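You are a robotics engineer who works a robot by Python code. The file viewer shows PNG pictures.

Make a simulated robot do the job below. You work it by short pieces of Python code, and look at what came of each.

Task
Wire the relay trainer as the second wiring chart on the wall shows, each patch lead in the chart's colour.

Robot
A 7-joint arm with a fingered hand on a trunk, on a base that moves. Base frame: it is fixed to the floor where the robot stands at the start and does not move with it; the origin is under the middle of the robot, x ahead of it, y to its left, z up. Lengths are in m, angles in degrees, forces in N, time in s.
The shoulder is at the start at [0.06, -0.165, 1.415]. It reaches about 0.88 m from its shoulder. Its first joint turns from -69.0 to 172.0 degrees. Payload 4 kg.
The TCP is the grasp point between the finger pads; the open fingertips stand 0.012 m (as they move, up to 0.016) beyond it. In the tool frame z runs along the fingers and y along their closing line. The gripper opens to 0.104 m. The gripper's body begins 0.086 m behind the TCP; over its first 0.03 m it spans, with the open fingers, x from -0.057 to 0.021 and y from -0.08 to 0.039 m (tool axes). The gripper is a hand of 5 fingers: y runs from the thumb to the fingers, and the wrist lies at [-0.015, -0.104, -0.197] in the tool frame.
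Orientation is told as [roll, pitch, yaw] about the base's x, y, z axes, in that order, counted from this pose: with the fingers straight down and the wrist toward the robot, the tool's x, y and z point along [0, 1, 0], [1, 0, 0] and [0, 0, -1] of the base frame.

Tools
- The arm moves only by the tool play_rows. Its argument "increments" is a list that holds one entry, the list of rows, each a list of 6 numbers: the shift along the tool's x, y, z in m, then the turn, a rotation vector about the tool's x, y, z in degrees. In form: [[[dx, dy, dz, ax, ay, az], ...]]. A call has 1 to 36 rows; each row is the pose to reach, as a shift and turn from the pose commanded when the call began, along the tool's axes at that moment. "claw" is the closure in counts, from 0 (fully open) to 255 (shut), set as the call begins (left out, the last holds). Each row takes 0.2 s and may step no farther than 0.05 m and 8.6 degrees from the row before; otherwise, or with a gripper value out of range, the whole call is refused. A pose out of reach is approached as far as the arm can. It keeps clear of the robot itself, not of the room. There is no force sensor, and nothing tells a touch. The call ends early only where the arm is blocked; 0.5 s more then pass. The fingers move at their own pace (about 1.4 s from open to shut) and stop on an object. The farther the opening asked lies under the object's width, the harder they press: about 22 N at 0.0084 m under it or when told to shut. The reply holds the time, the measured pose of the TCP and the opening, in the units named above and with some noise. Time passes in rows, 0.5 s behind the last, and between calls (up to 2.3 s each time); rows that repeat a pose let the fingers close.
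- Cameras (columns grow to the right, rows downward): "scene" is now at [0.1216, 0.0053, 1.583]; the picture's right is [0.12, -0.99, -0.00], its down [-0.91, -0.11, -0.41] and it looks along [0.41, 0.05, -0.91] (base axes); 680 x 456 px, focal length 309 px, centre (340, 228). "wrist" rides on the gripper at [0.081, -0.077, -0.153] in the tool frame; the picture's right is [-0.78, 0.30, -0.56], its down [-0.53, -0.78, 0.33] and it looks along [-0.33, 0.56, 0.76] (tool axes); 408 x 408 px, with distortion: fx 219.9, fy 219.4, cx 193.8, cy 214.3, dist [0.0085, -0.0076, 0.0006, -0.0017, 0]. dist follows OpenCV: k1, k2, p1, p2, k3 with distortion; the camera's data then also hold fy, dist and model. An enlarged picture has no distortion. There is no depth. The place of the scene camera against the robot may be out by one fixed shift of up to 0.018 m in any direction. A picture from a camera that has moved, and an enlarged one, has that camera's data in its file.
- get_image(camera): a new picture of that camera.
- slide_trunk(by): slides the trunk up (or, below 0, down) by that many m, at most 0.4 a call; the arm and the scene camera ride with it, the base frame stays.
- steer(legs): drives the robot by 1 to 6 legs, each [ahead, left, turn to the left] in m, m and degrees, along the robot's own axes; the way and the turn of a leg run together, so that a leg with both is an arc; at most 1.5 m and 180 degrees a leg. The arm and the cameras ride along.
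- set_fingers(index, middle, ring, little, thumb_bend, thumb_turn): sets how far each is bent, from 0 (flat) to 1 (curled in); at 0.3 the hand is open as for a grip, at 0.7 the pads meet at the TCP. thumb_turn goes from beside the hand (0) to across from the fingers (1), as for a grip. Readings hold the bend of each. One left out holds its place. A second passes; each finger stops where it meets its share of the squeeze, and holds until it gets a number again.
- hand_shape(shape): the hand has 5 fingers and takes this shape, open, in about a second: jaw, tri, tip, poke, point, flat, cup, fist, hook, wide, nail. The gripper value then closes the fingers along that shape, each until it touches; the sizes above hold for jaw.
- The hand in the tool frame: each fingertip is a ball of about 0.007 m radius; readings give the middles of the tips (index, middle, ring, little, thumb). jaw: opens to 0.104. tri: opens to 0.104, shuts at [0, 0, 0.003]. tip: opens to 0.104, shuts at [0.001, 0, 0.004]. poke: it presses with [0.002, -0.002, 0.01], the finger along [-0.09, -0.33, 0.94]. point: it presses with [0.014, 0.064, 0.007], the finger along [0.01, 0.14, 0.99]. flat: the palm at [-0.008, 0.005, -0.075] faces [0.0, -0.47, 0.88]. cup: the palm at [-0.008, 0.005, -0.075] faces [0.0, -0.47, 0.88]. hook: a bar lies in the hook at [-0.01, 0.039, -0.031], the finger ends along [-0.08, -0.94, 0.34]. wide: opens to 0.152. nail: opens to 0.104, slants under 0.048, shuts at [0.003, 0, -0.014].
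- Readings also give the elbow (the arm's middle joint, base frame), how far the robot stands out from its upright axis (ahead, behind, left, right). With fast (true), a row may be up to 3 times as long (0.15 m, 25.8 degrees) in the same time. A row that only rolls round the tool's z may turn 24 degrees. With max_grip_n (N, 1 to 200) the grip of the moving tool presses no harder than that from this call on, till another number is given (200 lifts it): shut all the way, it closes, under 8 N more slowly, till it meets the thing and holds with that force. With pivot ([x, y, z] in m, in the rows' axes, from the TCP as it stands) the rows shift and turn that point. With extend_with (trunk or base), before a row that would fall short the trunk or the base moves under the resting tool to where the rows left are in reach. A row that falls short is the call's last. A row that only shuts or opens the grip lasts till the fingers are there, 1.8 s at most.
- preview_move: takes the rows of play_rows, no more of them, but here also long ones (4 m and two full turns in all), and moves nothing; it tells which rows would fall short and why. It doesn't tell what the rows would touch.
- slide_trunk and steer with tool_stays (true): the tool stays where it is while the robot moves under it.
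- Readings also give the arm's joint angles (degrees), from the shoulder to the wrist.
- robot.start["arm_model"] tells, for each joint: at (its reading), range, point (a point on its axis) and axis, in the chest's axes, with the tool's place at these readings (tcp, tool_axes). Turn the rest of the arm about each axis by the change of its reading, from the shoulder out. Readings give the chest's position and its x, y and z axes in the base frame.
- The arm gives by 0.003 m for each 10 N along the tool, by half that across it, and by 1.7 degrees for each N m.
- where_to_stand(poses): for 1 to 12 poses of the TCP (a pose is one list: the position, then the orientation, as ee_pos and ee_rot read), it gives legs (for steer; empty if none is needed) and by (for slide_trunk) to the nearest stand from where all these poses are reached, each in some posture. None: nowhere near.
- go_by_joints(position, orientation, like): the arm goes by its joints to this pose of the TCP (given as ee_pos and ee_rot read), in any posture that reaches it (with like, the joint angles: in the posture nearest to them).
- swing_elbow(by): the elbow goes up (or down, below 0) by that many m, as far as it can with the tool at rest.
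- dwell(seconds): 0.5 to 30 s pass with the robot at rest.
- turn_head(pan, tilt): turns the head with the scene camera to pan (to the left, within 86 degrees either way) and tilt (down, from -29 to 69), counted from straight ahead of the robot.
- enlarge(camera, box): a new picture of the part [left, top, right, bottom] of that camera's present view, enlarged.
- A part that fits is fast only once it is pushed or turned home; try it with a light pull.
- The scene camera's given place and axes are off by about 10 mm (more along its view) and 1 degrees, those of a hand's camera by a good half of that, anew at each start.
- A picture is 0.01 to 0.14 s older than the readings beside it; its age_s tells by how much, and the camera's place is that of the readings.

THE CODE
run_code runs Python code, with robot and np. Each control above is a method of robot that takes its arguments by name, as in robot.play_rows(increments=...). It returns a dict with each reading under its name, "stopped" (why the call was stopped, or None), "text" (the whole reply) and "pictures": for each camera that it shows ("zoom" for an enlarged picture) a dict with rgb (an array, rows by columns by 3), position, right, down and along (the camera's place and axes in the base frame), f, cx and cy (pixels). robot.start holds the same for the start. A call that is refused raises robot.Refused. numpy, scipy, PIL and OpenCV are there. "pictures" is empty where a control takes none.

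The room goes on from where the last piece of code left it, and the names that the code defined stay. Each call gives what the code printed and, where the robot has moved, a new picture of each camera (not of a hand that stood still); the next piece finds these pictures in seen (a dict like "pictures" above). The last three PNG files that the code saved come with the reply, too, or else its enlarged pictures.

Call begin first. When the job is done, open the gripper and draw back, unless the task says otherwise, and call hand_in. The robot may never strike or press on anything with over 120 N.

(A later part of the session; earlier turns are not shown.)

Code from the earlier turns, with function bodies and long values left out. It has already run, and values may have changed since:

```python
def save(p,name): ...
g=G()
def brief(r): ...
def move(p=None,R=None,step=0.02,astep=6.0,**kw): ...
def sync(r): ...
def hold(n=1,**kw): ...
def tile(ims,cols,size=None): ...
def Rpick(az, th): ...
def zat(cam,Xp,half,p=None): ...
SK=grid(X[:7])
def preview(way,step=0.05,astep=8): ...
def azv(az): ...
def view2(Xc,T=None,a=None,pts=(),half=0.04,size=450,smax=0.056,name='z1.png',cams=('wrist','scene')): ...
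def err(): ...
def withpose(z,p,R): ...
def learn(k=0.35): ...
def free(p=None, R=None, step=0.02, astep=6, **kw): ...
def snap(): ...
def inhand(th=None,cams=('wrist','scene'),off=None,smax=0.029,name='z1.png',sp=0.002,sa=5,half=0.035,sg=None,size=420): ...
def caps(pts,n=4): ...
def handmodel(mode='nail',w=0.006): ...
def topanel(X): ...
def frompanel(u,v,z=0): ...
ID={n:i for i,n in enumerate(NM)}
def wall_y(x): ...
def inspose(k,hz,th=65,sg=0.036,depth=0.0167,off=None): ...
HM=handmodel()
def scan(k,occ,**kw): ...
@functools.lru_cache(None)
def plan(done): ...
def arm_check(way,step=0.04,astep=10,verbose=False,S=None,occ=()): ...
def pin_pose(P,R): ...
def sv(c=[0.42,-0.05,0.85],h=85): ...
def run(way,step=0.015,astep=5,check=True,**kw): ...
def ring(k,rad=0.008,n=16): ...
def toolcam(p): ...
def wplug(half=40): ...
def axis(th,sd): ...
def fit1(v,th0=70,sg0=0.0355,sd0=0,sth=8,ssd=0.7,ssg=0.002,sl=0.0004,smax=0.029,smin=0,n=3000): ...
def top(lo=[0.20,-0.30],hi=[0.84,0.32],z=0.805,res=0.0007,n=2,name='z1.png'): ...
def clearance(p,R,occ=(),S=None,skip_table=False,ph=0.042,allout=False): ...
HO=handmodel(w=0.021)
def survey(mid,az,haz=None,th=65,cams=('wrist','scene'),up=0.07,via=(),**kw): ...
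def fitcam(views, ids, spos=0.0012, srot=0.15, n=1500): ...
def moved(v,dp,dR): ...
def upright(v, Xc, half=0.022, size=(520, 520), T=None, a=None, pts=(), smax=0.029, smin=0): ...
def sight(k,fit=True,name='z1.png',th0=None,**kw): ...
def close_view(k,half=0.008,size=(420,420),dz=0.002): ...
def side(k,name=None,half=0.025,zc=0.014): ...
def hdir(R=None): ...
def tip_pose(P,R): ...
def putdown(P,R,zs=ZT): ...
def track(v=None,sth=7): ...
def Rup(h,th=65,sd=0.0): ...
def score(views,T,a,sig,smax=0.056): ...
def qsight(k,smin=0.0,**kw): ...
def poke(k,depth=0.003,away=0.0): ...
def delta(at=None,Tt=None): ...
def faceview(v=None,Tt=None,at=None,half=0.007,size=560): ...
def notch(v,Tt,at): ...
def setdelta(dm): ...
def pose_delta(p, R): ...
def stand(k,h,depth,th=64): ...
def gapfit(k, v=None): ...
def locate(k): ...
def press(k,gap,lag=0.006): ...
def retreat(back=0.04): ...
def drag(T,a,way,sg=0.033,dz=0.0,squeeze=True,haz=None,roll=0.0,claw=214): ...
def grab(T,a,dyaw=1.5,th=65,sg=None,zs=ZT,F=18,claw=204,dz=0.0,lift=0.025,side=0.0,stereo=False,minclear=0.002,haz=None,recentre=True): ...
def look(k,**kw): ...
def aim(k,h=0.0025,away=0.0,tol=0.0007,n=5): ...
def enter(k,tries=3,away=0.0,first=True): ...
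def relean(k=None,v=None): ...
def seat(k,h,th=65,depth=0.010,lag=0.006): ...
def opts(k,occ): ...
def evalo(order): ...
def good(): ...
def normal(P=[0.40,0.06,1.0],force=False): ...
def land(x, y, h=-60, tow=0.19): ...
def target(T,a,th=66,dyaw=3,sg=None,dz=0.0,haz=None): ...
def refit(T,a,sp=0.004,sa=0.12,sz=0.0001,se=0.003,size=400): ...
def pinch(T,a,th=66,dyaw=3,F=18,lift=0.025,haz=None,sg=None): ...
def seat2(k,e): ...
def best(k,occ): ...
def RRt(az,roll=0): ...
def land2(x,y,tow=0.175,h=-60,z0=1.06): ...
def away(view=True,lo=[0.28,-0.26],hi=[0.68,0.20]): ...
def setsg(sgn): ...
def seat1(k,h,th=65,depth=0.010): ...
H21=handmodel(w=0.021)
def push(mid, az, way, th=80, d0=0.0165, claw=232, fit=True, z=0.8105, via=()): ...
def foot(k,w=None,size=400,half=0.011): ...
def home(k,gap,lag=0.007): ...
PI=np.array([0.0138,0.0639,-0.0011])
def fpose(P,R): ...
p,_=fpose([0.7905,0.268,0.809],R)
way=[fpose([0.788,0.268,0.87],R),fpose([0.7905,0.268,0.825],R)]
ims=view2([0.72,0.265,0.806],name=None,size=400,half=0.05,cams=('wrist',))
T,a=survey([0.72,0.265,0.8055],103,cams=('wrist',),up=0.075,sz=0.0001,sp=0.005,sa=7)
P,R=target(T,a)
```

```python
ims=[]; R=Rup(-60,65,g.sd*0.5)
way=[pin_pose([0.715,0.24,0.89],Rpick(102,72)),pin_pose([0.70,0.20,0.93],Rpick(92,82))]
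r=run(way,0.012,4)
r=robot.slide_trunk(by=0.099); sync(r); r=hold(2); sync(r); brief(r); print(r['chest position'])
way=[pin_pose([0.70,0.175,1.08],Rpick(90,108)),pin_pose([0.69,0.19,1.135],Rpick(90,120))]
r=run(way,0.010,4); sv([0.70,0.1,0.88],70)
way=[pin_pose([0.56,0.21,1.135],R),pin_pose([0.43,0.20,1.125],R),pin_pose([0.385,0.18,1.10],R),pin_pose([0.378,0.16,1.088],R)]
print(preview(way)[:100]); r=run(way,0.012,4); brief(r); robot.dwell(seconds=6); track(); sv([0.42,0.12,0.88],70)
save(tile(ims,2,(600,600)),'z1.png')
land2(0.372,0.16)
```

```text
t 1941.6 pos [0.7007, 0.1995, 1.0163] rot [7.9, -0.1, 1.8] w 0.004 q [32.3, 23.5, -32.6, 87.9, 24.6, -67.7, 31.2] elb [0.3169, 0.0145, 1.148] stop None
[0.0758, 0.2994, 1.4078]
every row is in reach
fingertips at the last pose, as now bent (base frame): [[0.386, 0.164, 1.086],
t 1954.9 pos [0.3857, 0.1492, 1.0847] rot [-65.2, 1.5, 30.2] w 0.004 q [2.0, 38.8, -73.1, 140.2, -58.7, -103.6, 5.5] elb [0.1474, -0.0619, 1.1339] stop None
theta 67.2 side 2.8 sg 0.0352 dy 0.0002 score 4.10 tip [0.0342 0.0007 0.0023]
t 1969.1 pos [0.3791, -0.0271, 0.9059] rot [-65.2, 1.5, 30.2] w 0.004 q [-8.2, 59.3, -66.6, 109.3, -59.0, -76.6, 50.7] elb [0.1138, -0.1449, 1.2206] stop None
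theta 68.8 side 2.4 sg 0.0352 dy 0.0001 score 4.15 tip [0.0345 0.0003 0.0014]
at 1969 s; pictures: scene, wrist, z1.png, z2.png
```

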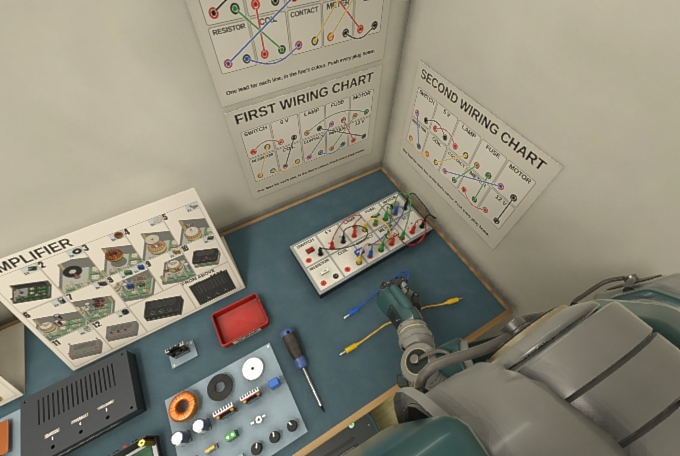

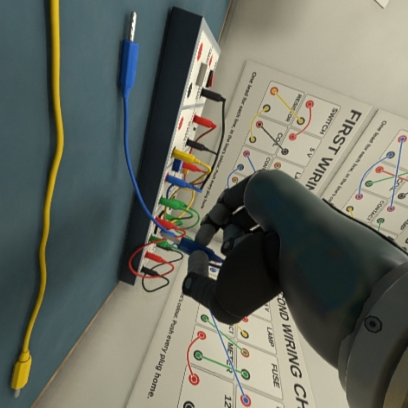

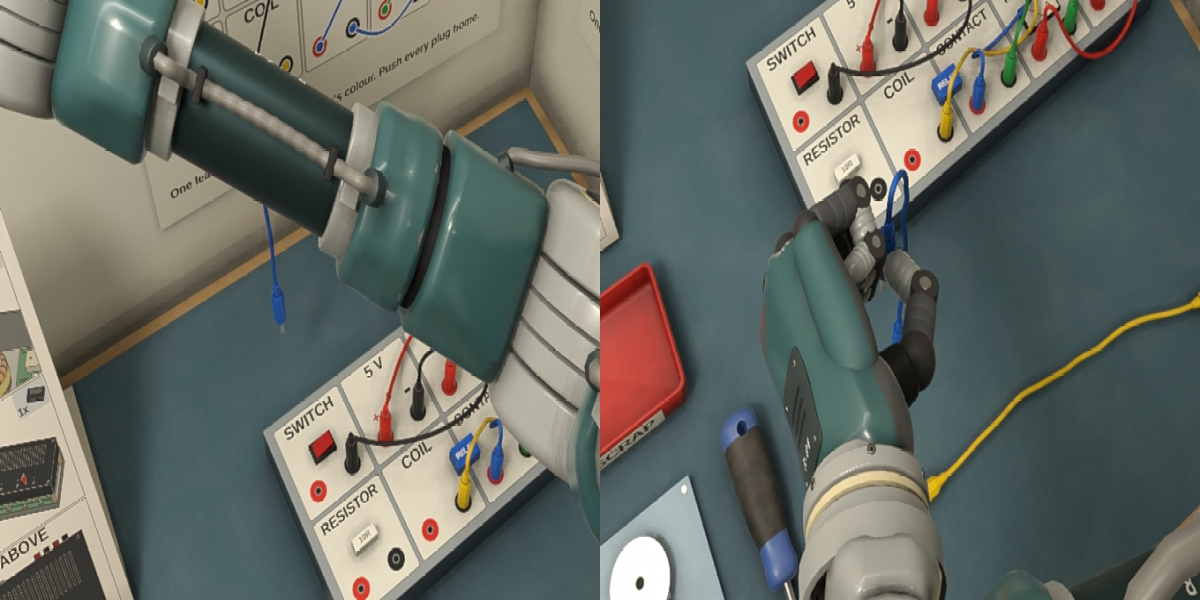

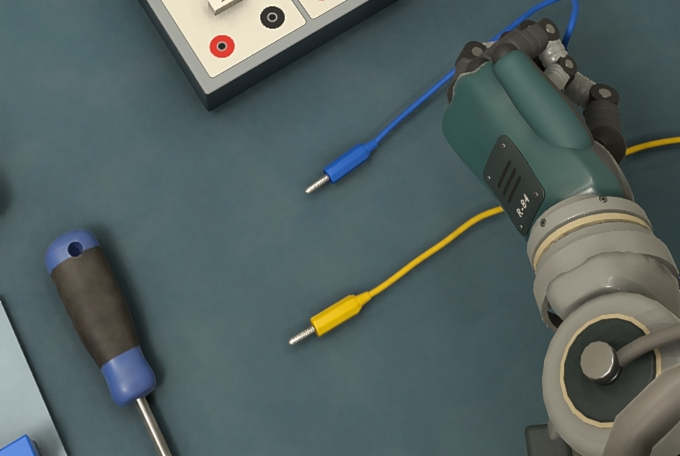

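```python
z=robot.enlarge(camera='scene',box=[385,55,570,255])['pictures']['zoom']; save(z,'z2.png')
k='B1'; h=-58; R=Rup(h,66,g.sd*0.5); S=SK[ID[k]]
print(clearance(*pin_pose(S+[0,0,0.0255],Rup(h,64,g.sd)),g.occ,HM,False,allout=True))
way=[pin_pose([0.44,0.04,0.935],R),pin_pose(S+[-0.005,0,0.09],R),pin_pose(S+[0,0,0.058],R)]
print(arm_check(way,occ=g.occ))
r=run(way,0.008); brief(r); v=track()
im=side(k,half=0.035,zc=0.02); save(im,'z1.png')
```

```text
[('res', 9, 3), ('box', 16, 0), ('table', 35, 75), ('driver', 46, 75)]
ik True q end [  8.  38. -65.  96. -52. -70.  34.] elbow-wall 0.147 worst (0.0412, 'res', 2, array([0.517, 0.082, 0.889]))
(True, np.float64(0.1473319798145265), (0.0412, 'res', 2, array([0.517, 0.082, 0.889])))
t 1975.5 pos [0.5154, 0.0818, 0.8883] rot [-65.8, 1.2, 32.1] w 0.004 q [7.5, 38.2, -64.3, 96.1, -51.9, -69.9, 33.6] elb [0.1756, -0.0609, 1.1342] stop None
theta 66.6 side 3.1 sg 0.0352 dy 0.0001 score 3.41 tip [0.0339 0.0008 0.0026]
at 1976 s; pictures: scene, wrist, z2.png, z1.png
```

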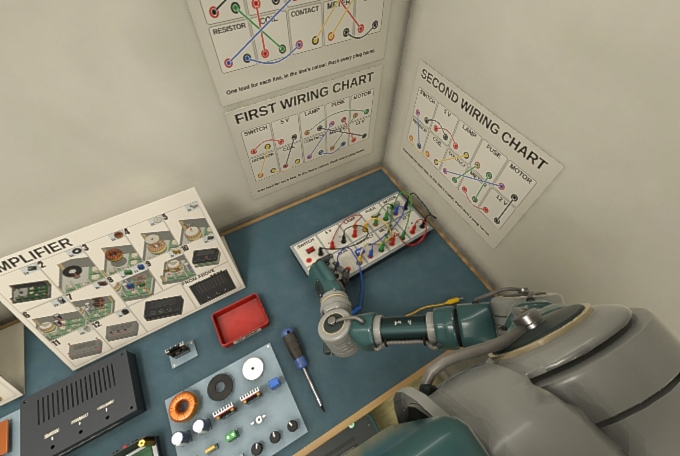

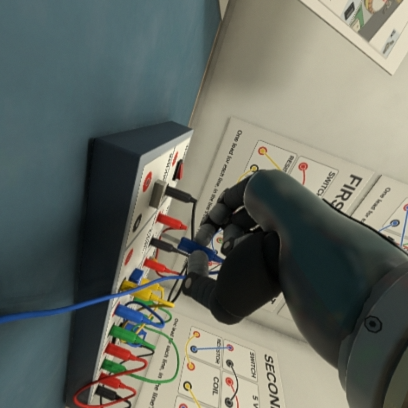

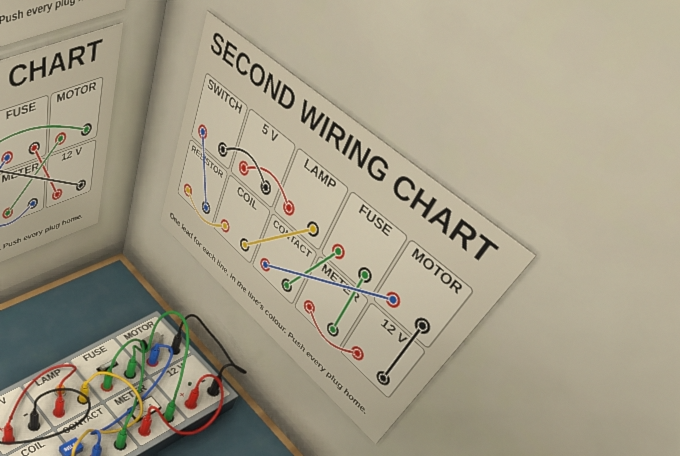

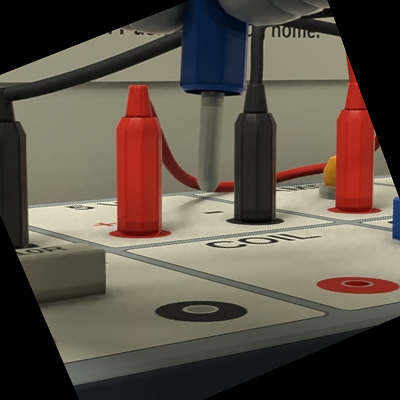

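```python
ok=enter(k,3); print(ok); save(tile(g.ims,3,(400,400)),'z1.png')
```

```text
B1 tip: away 2.5 right 1.3 up 21.5 | th 65.7 sg 35.1 | tilt away 1.0 right -2.1 | lag -1.1 |  3.43
     lean: model -2.4 seen 5.3 -> th 72.6 sd 0.1 away -2.2
  B1 tip: away 0.5 right -0.8 up 7.3 | th 71.6 sg 35.1 | tilt away -5.6 right -1.7 | lag -1.5 |  3.92
     lean: model 4.2 seen 5.6 -> th 73.0 sd -0.1 away -0.4
  B1 tip: away 0.7 right -0.4 up 2.7 | th 71.3 sg 35.2 | tilt away -5.3 right -1.6 | lag -1.0 |  4.15
     lean: model 3.8 seen 5.4 -> th 72.8 sd -0.1 away -0.3
  B1 tip: away 0.8 right 0.2 up -1.7 | th 71.8 sg 34.6 | tilt away -6.1 right -0.9 | lag -0.6 |  3.98
IN
     lean: model 4.8 seen 7.2 -> th 73.9 sd -1.3 away -0.6
True
at 1979 s; pictures: scene, wrist, z1.png
```

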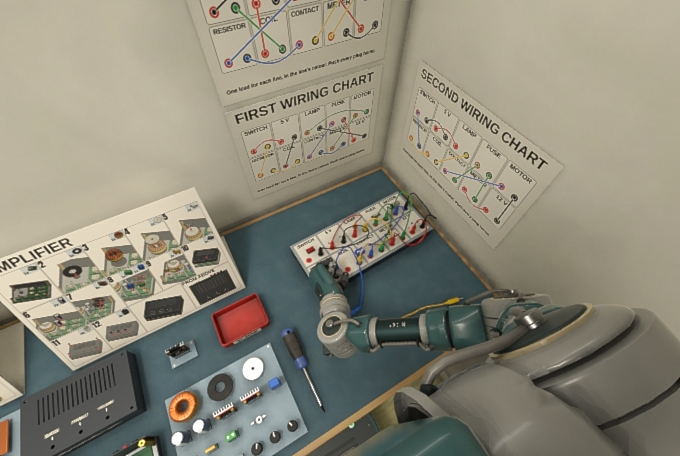

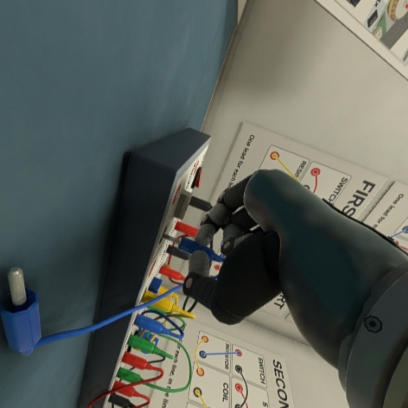

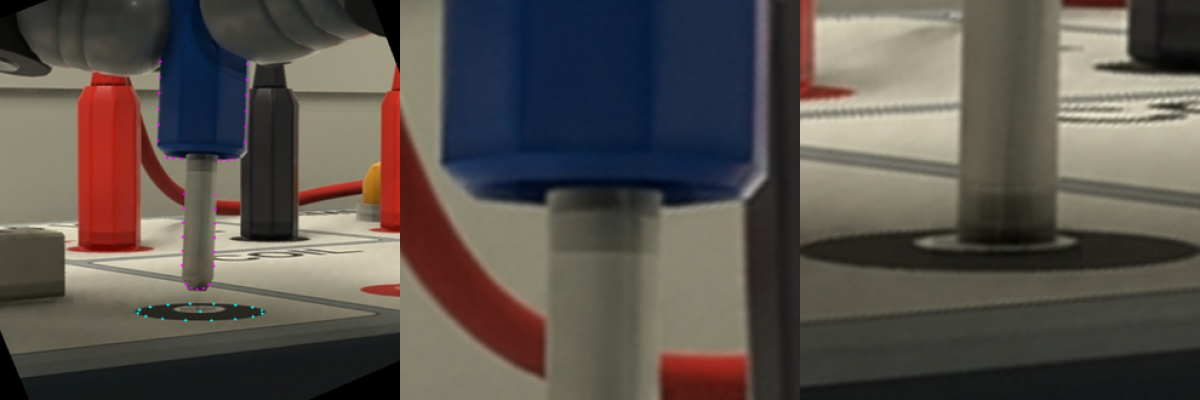

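```python
ims,e=seat1(k,h,64,0.009); brief(g.r); save(tile(ims,2),'z1.png')
```

```text
clear [('res', 15, 3), ('box', 21, 12), ('table', 33, 75), ('driver', 42, 75)]
  B1 tip: away 0.7 right -0.0 up -4.2 | th 64.7 sg 34.1 | tilt away -0.6 right -0.4 | lag -0.9 |  4.15
  err [2.  0.3 0.3]
t 1981.6 pos [0.5171, 0.0839, 0.8563] rot [-64.0, -1.4, 31.6] w 0.0033 q [7.7, 35.8, -65.7, 89.1, -55.1, -67.4, 41.6] elb [0.1762, -0.0482, 1.1272] stop None
at 1982 s; pictures: scene, wrist, z1.png
```

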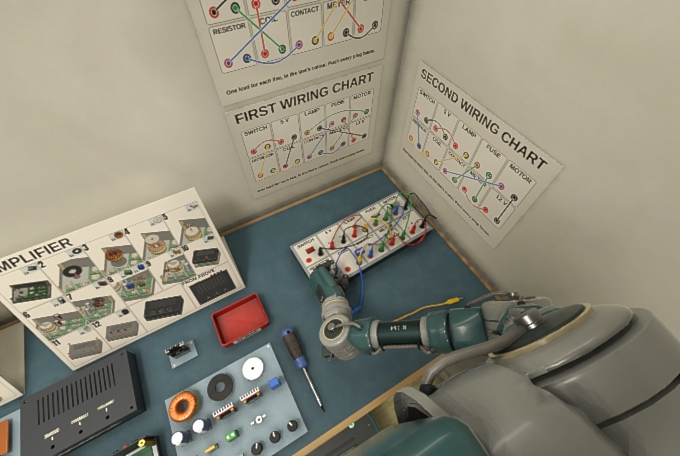

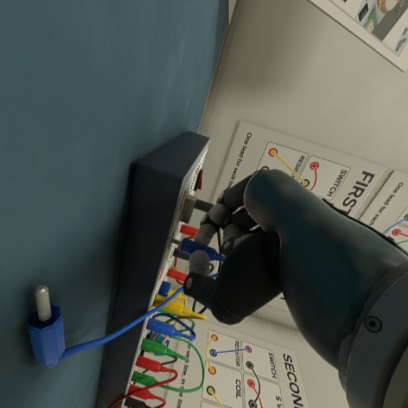

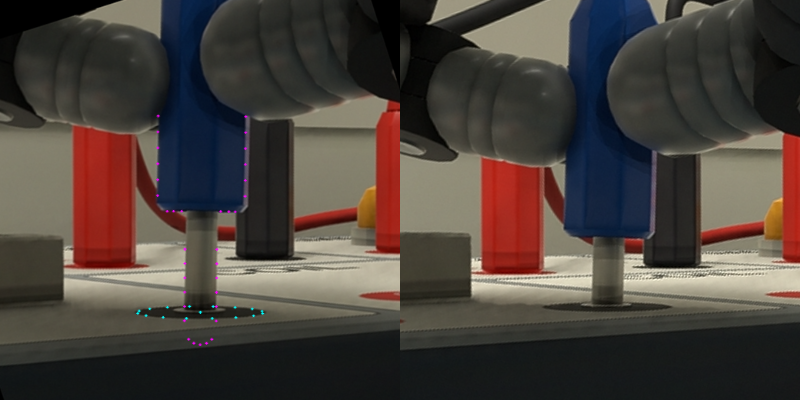

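```python
im=seat2(k,e); save(im,'z2.png'); home(k,0.0086)
```

```text
press start offset [0.9 0.1 0.4]
  pressed (array([1.9, 1.5, 8.2]), array([ 0.1, -0.3, -0.1]))
at 1998 s; pictures: scene, wrist, z2.png, z1.png
```

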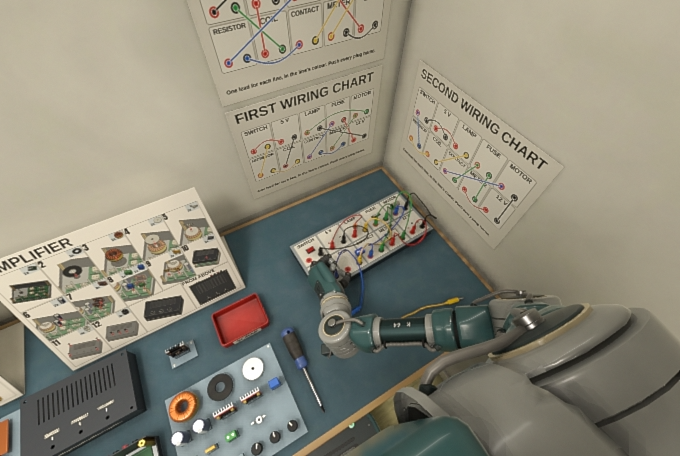

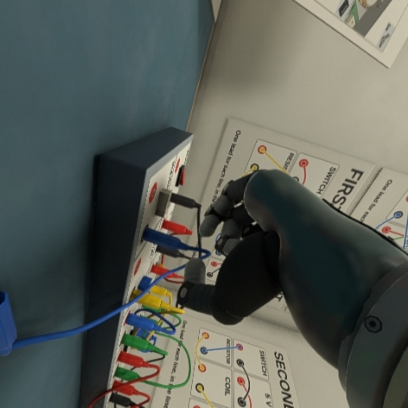

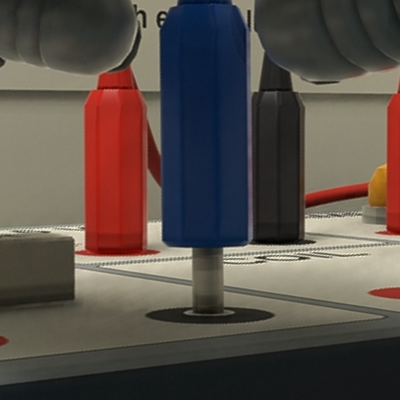

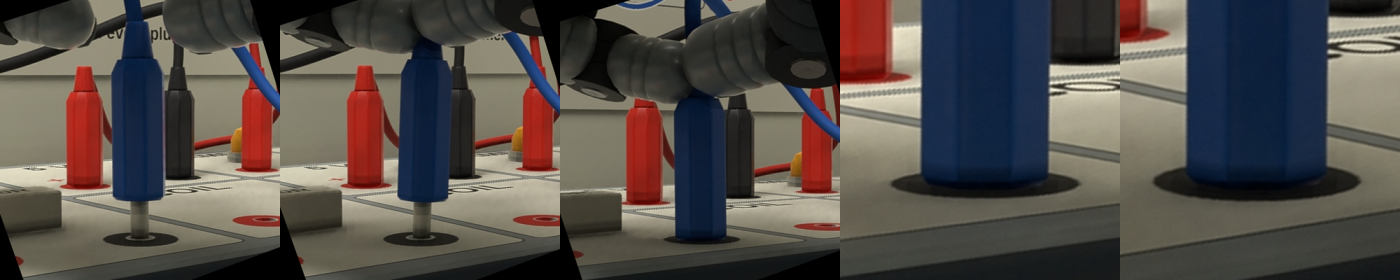

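```python
f=foot(k,size=500); f=np.clip((f/255.0)**0.5*255,0,255).astype(np.uint8); save(f,'z2.png')
free(g.p-hdir()*0.012+[0,0,0.014],step=0.008); away(lo=[0.28,-0.20],hi=[0.68,0.26])
```

```text
t 2006.7 pos [0.4302, -0.0348, 0.9844] rot [-9.9, 0.0, 0.0] w 0.0217 q [-13.2, 84.5, -33.7, 126.7, 6.3, -48.4, 74.3] elb [0.1367, -0.202, 1.3633] stop None
t 2011.7 pos [0.3406, -0.1095, 0.9665] rot [14.8, -0.1, -0.1] w 0.0217 q [-40.8, 27.2, 41.7, 109.9, 73.0, -61.2, -26.6] elb [-0.0499, -0.029, 1.1737] stop None
at 2012 s; pictures: scene, wrist, z2.png, z1.png
```

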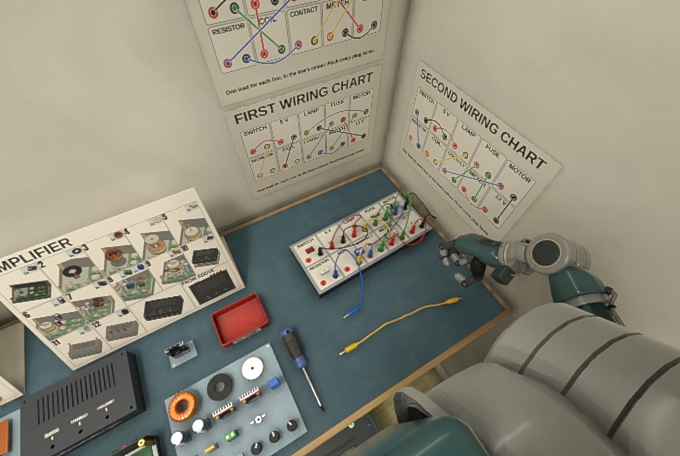

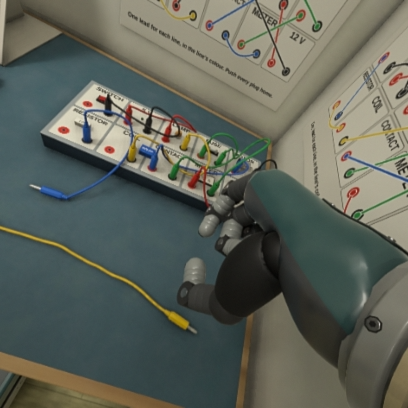

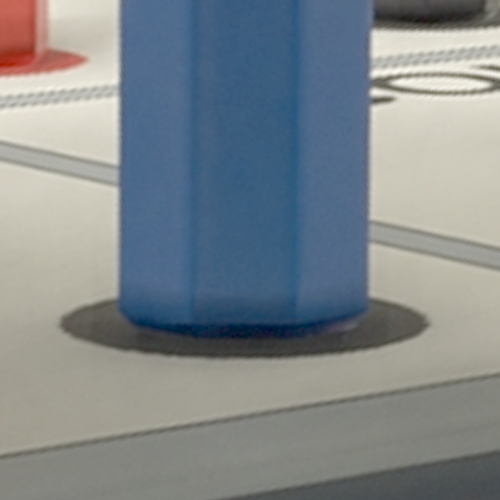

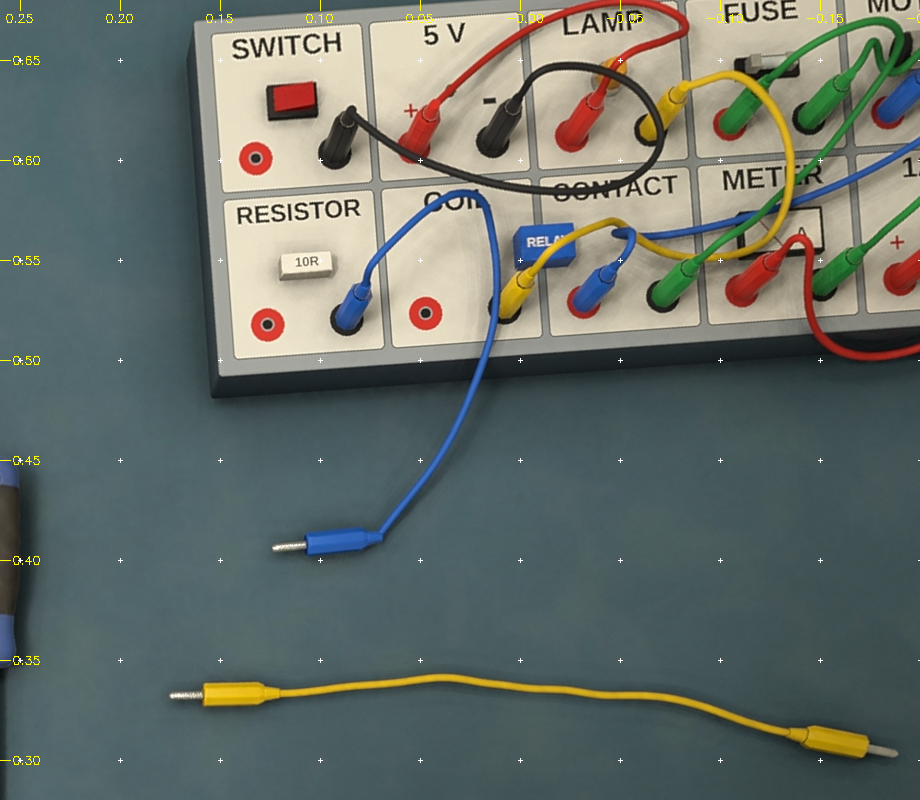

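```python
T,a=survey([0.4095,0.093,0.8055],95,cams=('wrist',),sz=0.0002,sp=0.003,sa=4)
grab(T,a,th=67,dyaw=3,sg=0.037); print(good())
```

```text
ik True q end [-28.  18.  19. 101.  64. -54. -28.] elbow-wall 0.272 worst (0.0663, 'table', 0, array([0.389, 0.049, 0.861]))
t 2014.3 pos [0.3876, 0.0501, 0.8605] rot [25.3, -0.1, 5.0] w 0.0217 q [-28.5, 17.0, 18.8, 101.0, 64.1, -53.9, -28.4] elb [-0.0034, 0.0318, 1.1157] stop None
tip [0.4062 0.1244 0.8056] pinch [0.4101 0.0886 0.8055] az 96.3 el 0.1 [3.09]
clear [('box', 15, 7), ('B1', 33, 7), ('B3', 44, 46), ('B4', 59, 46)]
recentre [ 1.8 -0.3  0. ] az 96.9 [3.58]
down (array([-0.3,  0.1, -0.2]), array([-0.1,  0.3, -0.4]))
shut (array([-0.1,  0.4, -0.2]), array([-0.1,  0.2, -0.3])) 0.0055
width 0.0041 [0.0055, 0.0078, -0.0125] [0.0016, -0.0126, -0.0151]
theta 66.0 side -3.6 sg 0.0357 dy -0.0001 score 3.64 tip [ 0.0342 -0.0036  0.0032]
hold: width 0.0041 tips gap 0.0204 lean seen 0.6457652851367551 model 0.7
True
at 2025 s; pictures: scene, wrist, z1.png
```

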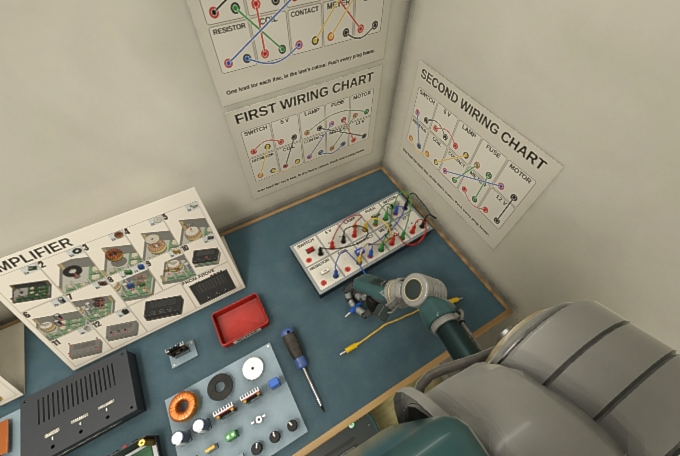

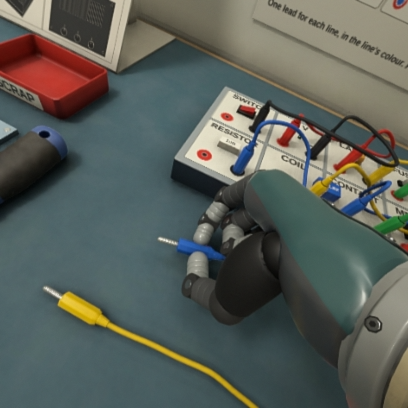

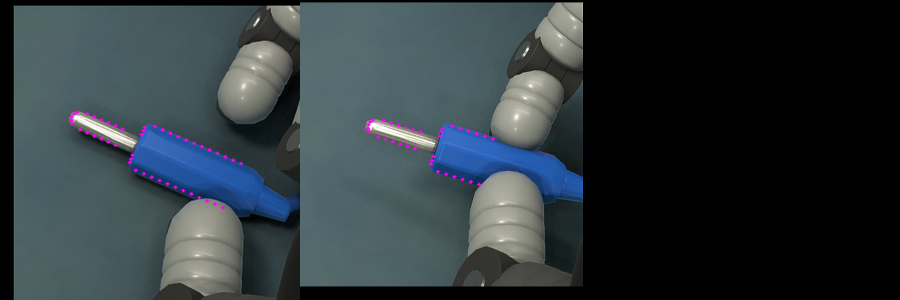

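```python
k='T0'; S=SK[ID[k]]; ims=[]
for hh in (-40,-45,-50,-55,-60):
    print(hh,clearance(*pin_pose(S+[0,0,0.0265],Rup(hh,65,g.sd)),g.occ,HM,False,allout=True))
h=-48; R=Rup(h,66,g.sd*0.7)
way=[pin_pose([0.415,0.08,0.88],Rpick(95,78)),pin_pose([0.44,0.07,0.955],Rpick(90,115)),pin_pose([0.49,0.06,0.99],R)]
print(arm_check(way,occ=g.occ))
r=run(way,0.011,4); track()
way=[pin_pose([0.57,0.06,1.0],R),pin_pose([0.64,0.10,0.98],R),pin_pose([0.645,0.135,0.945],R),pin_pose(S+[0,0,0.088],R)]
print(arm_check(way,occ=g.occ))
r=run(way,0.009,4); brief(r); track(); sv([0.56,0.07,0.87],55)
r=run([pin_pose(S+[0,0,0.06],R)],0.006); brief(r); track(); ims.append(side(k,half=0.035,zc=0.02))
save(tile(ims,2,(550,500)),'z1.png')
```

```text
-40 [('switch', 14, 0), ('T1', 14, 13), ('res', 15, 17), ('box', 17, 12)]
-45 [('switch', 14, 0), ('res', 15, 17), ('T1', 16, 13), ('box', 17, 12)]
-50 [('switch', 13, 0), ('res', 15, 17), ('box', 17, 12), ('T1', 18, 13)]
-55 [('driver', 9, 75), ('switch', 12, 0), ('res', 14, 17), ('box', 17, 12)]
-60 [('driver', -1, 75), ('switch', 12, 0), ('res', 14, 15), ('box', 17, 12)]
ik True q end [-29.  16.  -5. 118. -41. -24. -17.] elbow-wall 0.337 worst (0.0407, 'B1', 7, array([0.414, 0.085, 0.841]))
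(True, np.float64(0.3371773477178088), (0.0407, 'B1', 7, array([0.414, 0.085, 0.841])))
theta 68.2 side -2.9 sg 0.0360 dy -0.0003 score 3.96 tip [ 0.0351 -0.0033  0.0021]
ik True q end [ -7.  13. -22.  93. -61. -30.   4.] elbow-wall 0.266 worst (0.0452, 'T1', 12, array([0.596, 0.127, 0.919]))
(True, np.float64(0.2661118801707662), (0.0452, 'T1', 12, array([0.596, 0.127, 0.919])))
t 2039.0 pos [0.5968, 0.1289, 0.9192] rot [-65.9, -2.5, 42.0] w 0.0036 q [-7.3, 12.7, -22.1, 93.2, -61.1, -30.8, 3.9] elb [0.1065, 0.071, 1.0774] stop None
theta 71.1 side -3.2 sg 0.0358 dy -0.0004 score 3.77 tip [ 0.0355 -0.0036  0.0003]
t 2041.4 pos [0.5964, 0.1282, 0.8918] rot [-65.9, -2.5, 42.0] w 0.0036 q [-6.1, 12.4, -23.2, 87.3, -68.9, -29.5, 13.2] elb [0.113, 0.073, 1.0765] stop None
theta 71.2 side -3.1 sg 0.0359 dy -0.0005 score 3.71 tip [ 0.0357 -0.0036  0.0002]
at 2041 s; pictures: scene, wrist, z1.png
```

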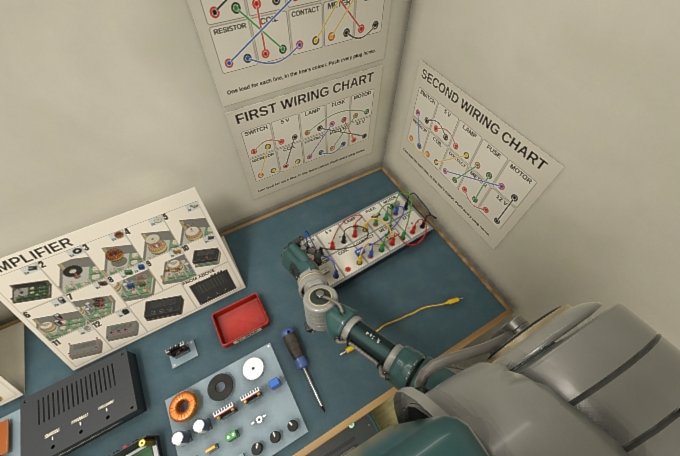

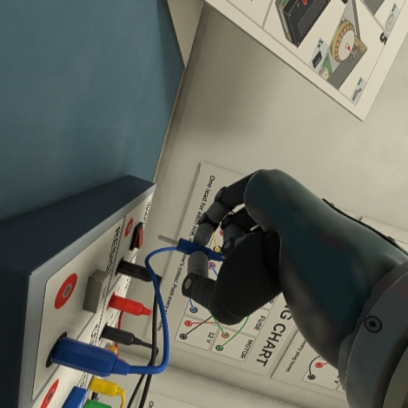

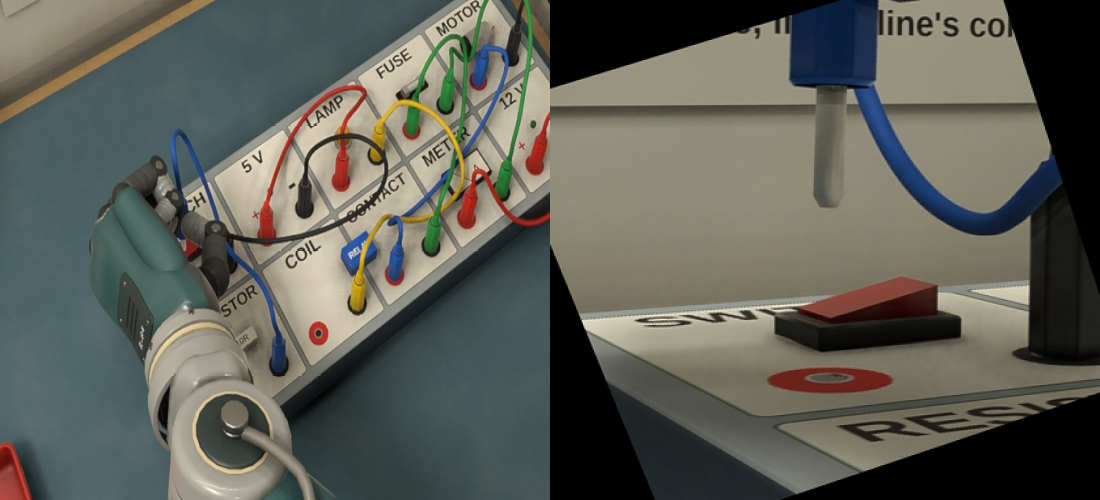

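```python
ok=enter(k,3); print(ok); save(tile(g.ims,3,(400,400)),'z1.png')
```

```text
T0 tip: away 0.3 right -0.2 up 24.9 | th 71.0 sg 35.9 | tilt away -4.9 right -1.7 | lag 0.5 |  3.53
     lean: model 4.9 seen 2.9 -> th 69.3 sd -2.2 away 1.5
  T0 tip: away -0.3 right 0.8 up 8.4 | th 68.7 sg 35.9 | tilt away -2.5 right -1.6 | lag 0.9 |  3.73
     lean: model 2.4 seen 3.6 -> th 69.8 sd -2.6 away -1.1
  T0 tip: away 0.4 right 0.5 up 1.8 | th 69.1 sg 36.0 | tilt away -2.9 right -1.7 | lag 0.4 |  4.07
     lean: model 2.8 seen 3.4 -> th 69.7 sd -2.5 away 0.0
  T0 tip: away 1.0 right -0.2 up -1.9 | th 69.8 sg 36.0 | tilt away -3.5 right -1.7 | lag 1.1 |  4.41
IN
     lean: model 3.4 seen 5.6 -> th 71.8 sd -3.3 away -0.4
True
at 2045 s; pictures: scene, wrist, z1.png
```

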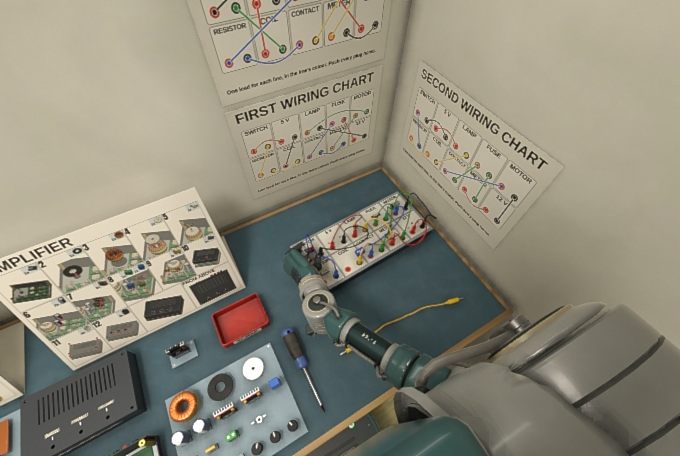

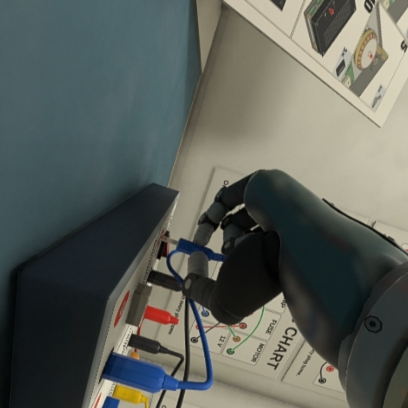

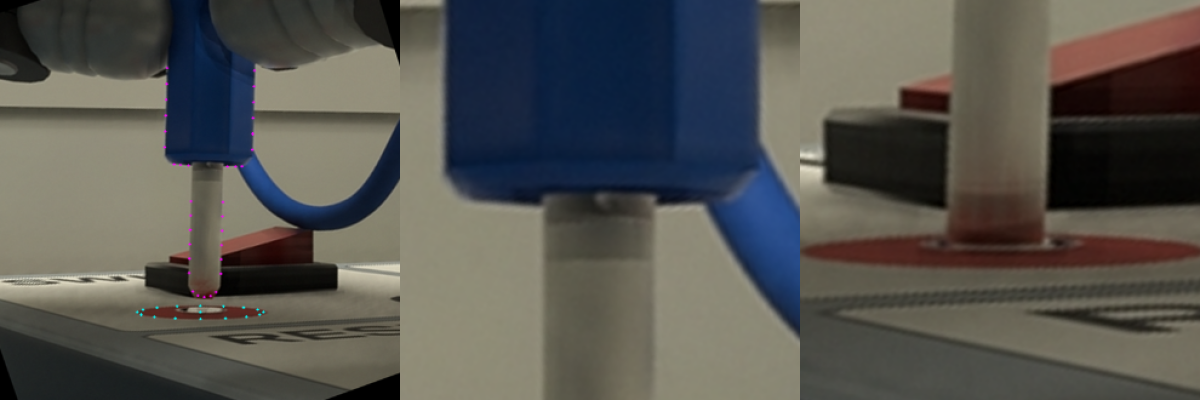

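```python
ims,e=seat1(k,h,64,0.009); brief(g.r); save(tile(ims,2),'z1.png')
```

```text
clear [('switch', 19, 0), ('res', 20, 15), ('T1', 21, 13), ('box', 22, 12)]
  T0 tip: away -0.3 right 0.1 up -4.0 | th 64.2 sg 35.7 | tilt away 0.0 right 0.1 | lag 1.4 |  4.61
  err [ 0.9 -0.2  1.1]
t 2048.3 pos [0.5943, 0.1305, 0.8566] rot [-64.4, -3.2, 42.4] w 0.003 q [-4.6, 12.4, -25.1, 79.9, -77.9, -28.2, 26.2] elb [0.1228, 0.0734, 1.0737] stop None
at 2048 s; pictures: scene, wrist, z1.png
```

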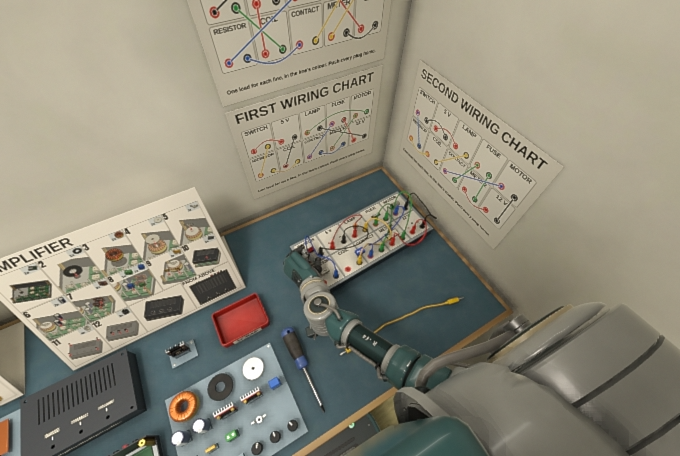

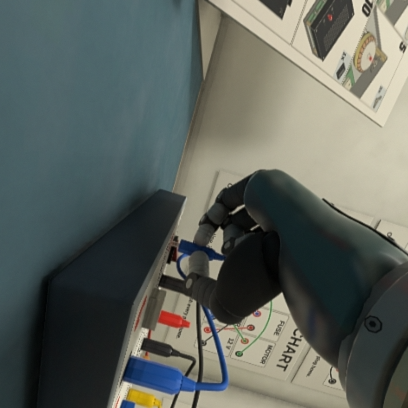

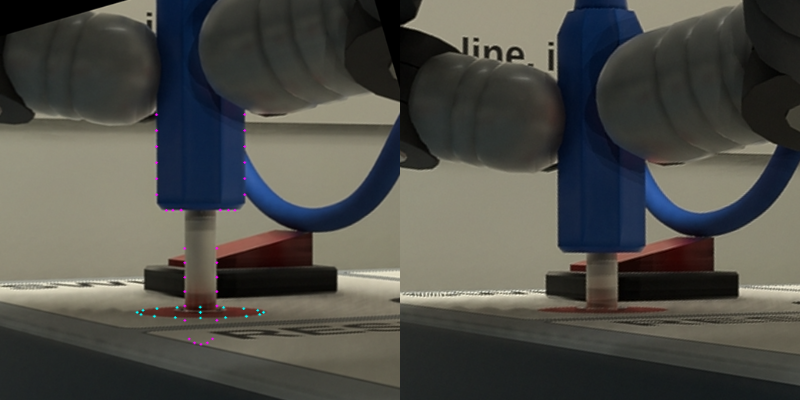

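```python
im=seat2(k,e); save(im,'z2.png'); home(k,0.0073)
```

```text
press start offset [-0.4 -1.  -0.4]
  pressed (array([1.9, 0. , 8.3]), array([-0.1, -0.4,  0.4]))
at 2064 s; pictures: scene, wrist, z2.png, z1.png
```

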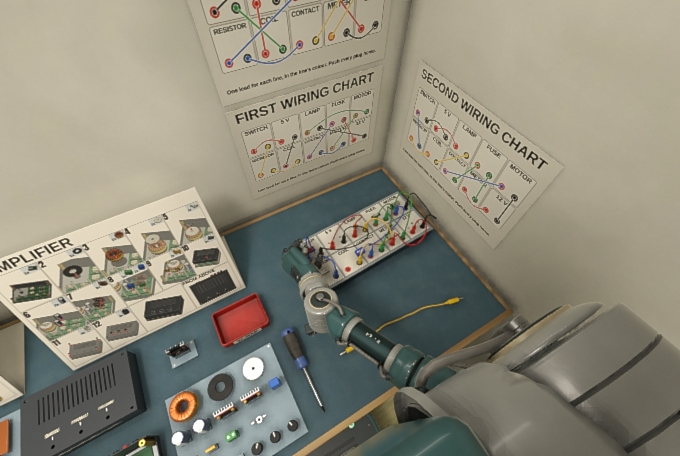

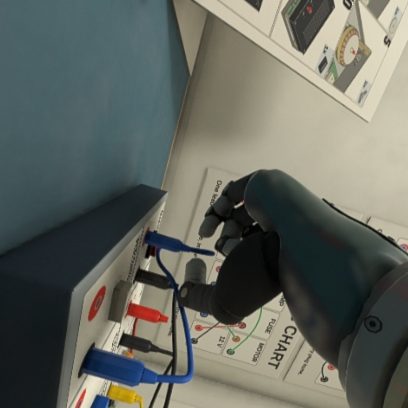

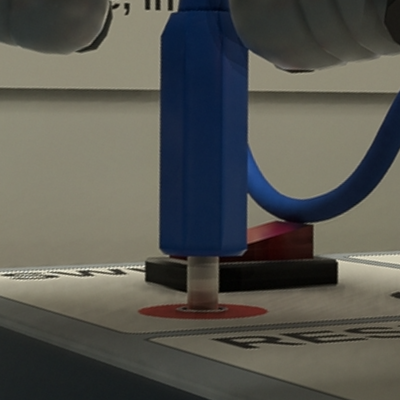

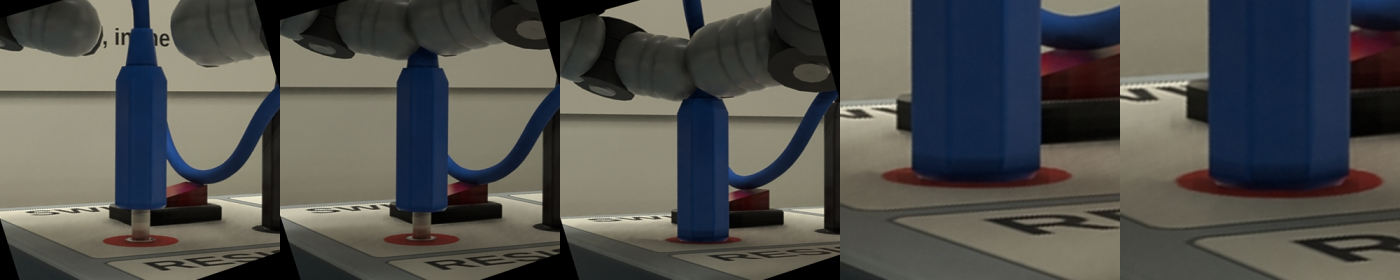

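```python
free(g.p-hdir()*0.012+[0,0,0.02],step=0.008); away(lo=[0.26,-0.22],hi=[0.72,0.30]); print(opts('B2',g.occ)[:5])
```

```text
t 2072.8 pos [0.4298, -0.0373, 0.9868] rot [-10.0, -0.2, -0.2] w 0.021 q [-29.7, 32.2, 14.9, 126.5, 20.6, -62.9, 7.4] elb [0.008, -0.0477, 1.1529] stop None
t 2075.4 pos [0.3401, -0.1112, 0.9671] rot [14.9, 0.0, 0.0] w 0.021 q [-52.0, 39.0, 36.4, 109.5, 81.0, -45.9, -22.5] elb [-0.063, -0.0858, 1.2392] stop None
[(0.1, -70, 14, 23, 4), (np.float64(0.3), -65, 12, 25, 1), (np.float64(0.5), -75, 14, 20, 1), (np.float64(1.2), -60, 9, 28, -2), (np.float64(1.5), -80, 14, 17, -2)]
at 2075 s; pictures: scene, wrist, z1.png
```

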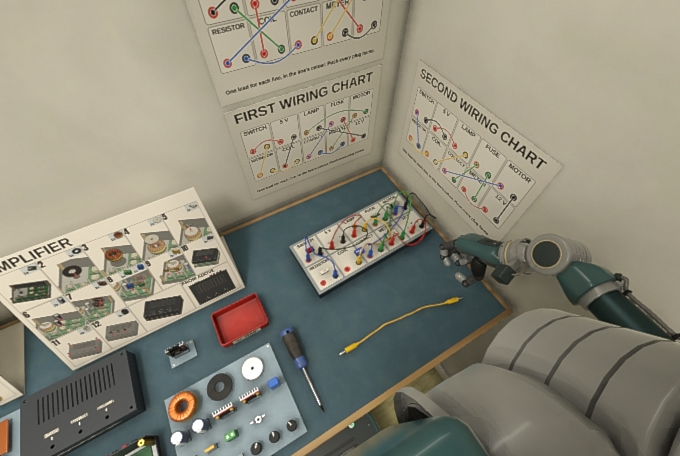

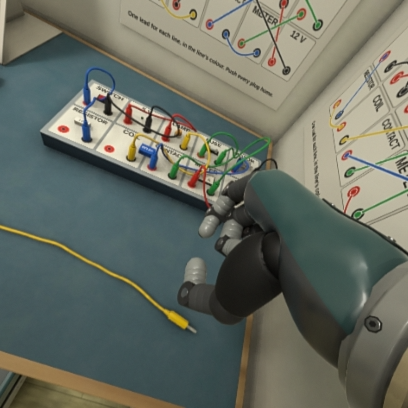

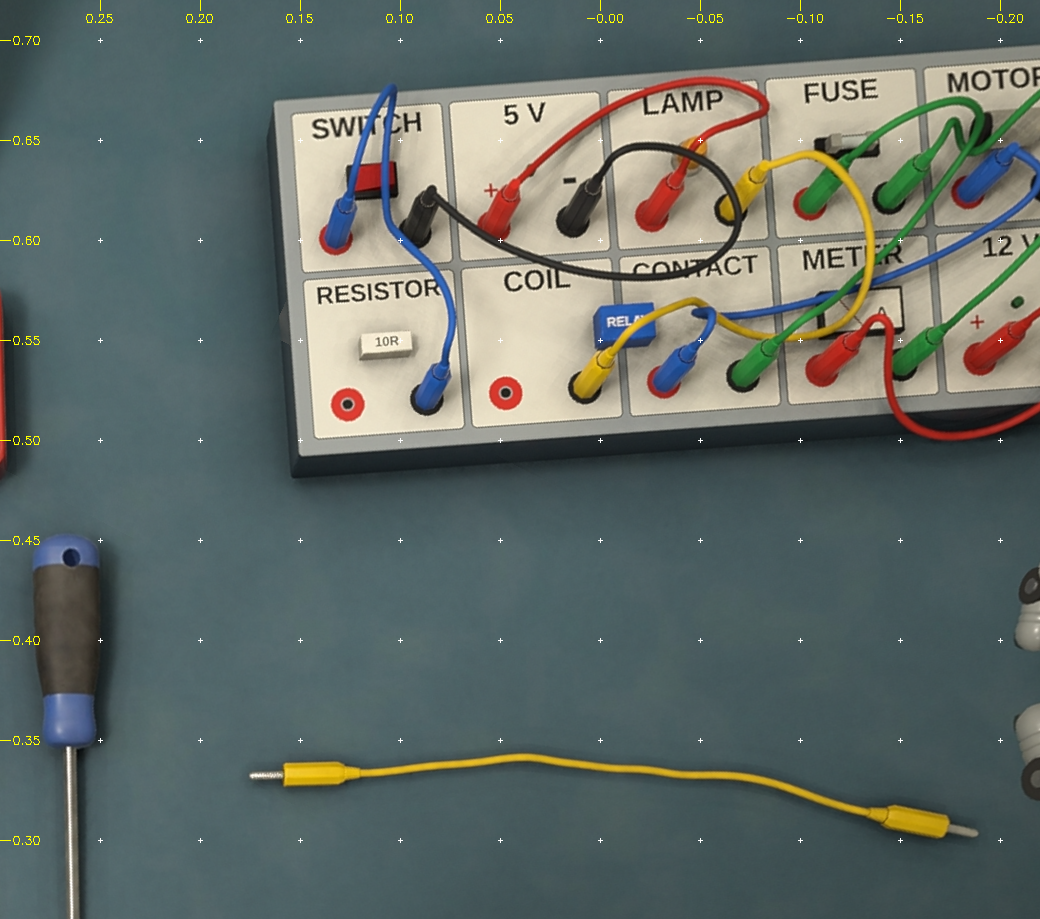

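```python
a0=azv(91); P,R=target(np.array([0.333,0.175,0.8055]),a0); print(preview([pin_pose(P+[0,0,0.08],R),pin_pose(P,R)])[:200])
T,a=survey([0.3335,0.144,0.8055],91,cams=('wrist',),sz=0.0001,sp=0.003,sa=4)
grab(T,a,th=66,dyaw=3); print(good())
```

```text
every row is in reach
fingertips at the last pose, as now bent (base frame): [[0.354, 0.141, 0.808], [0.334, 0.116, 0.833], [0.332, 0.097, 0.835], [0.332, 0.084, 0.836], [0.318, 0.137, 0.808]]
ik True q end [-46.  21.   9. 112.  61. -34. -19.] elbow-wall 0.218 worst (0.0663, 'table', 0, array([0.31 , 0.102, 0.861]))
t 2078.5 pos [0.3113, 0.1018, 0.864] rot [25.2, 0.2, 0.8] w 0.021 q [-45.5, 20.6, 9.0, 112.0, 60.2, -35.0, -17.6] elb [-0.0803, 0.0149, 1.1737] stop None
tip [0.3337 0.1753 0.8055] pinch [0.3347 0.1393 0.8055] az 91.6 el -0.0 [4.22]
clear [('box', 87, 7), ('driver', 99, 0), ('B1', 115, 7), ('B3', 134, 46)]
recentre [ 0.6 -0.1  0. ] az 91.9 [4.45]
down (array([-1.6, -0.4,  0.7]), array([0.1, 0. , 0. ]))
shut (array([-1.1, -0.6,  0.5]), array([ 0. , -0.1,  0. ])) 0.0068
width 0.004 [0.004, 0.0077, -0.0131] [0.0029, -0.0128, -0.015]
theta 66.5 side -1.4 sg 0.0361 dy -0.0001 score 4.57 tip [ 0.0348 -0.0022  0.0031]
hold: width 0.004 tips gap 0.0205 lean seen -0.11740946641801497 model 0.1
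True
at 2089 s; pictures: scene, wrist, z1.png
```

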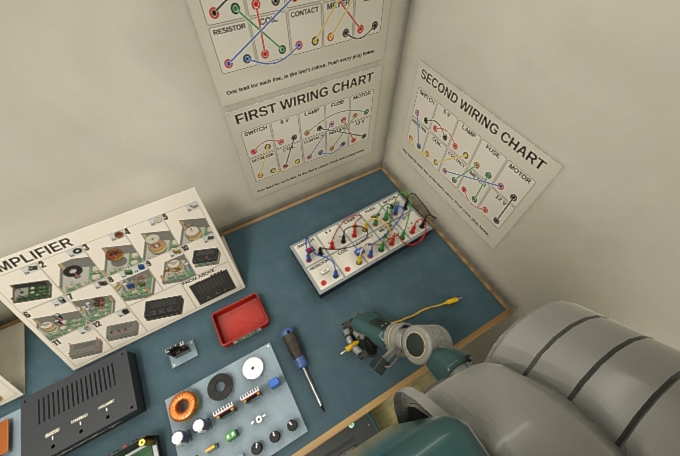

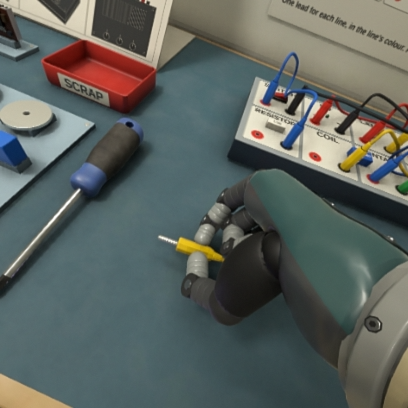

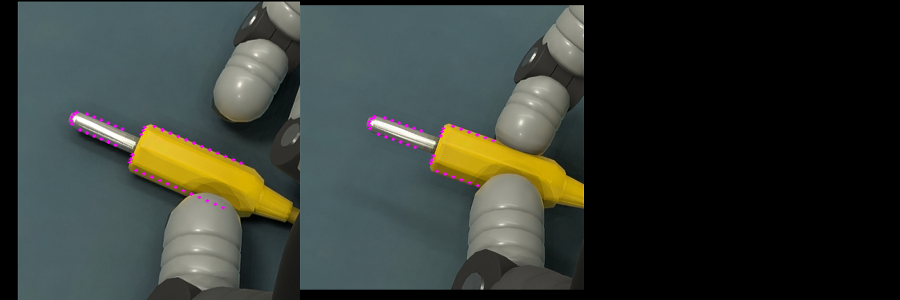

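```python
R=Rup(-60,65,g.sd*0.5)
way=[pin_pose([0.35,0.12,0.89],Rpick(92,74)),pin_pose([0.375,0.08,0.98],Rpick(90,100)),pin_pose([0.385,0.07,1.04],Rpick(90,118)),pin_pose([0.38,0.09,1.088],R),pin_pose([0.372,0.13,1.088],R)]
print(preview(way)[:100])
r=run(way,0.011,4); brief(r); robot.dwell(seconds=6); track(); save(zat('scene',[0.42,0.06,0.88],70),'z1.png')
land2(0.368,0.13)
```

```text
every row is in reach
fingertips at the last pose, as now bent (base frame): [[0.38, 0.134, 1.087], 
t 2098.5 pos [0.3792, 0.117, 1.0854] rot [-64.7, -0.7, 29.8] w 0.004 q [-40.5, 17.0, -29.1, 142.4, -67.3, -58.5, -8.4] elb [-0.0681, 0.0493, 1.1479] stop None
theta 77.6 side -0.2 sg 0.0370 dy -0.0008 score 3.61 tip [ 0.0378 -0.0022 -0.0034]
t 2112.7 pos [0.3767, -0.0555, 0.9056] rot [-64.7, -0.7, 29.8] w 0.0039 q [-42.7, 33.5, -10.4, 107.6, -78.8, -39.0, 42.5] elb [-0.0472, -0.0464, 1.1855] stop None
theta 79.4 side -0.9 sg 0.0368 dy -0.0010 score 3.91 tip [ 0.0378 -0.0027 -0.0045]
at 2113 s; pictures: scene, wrist, z1.png, z2.png
```

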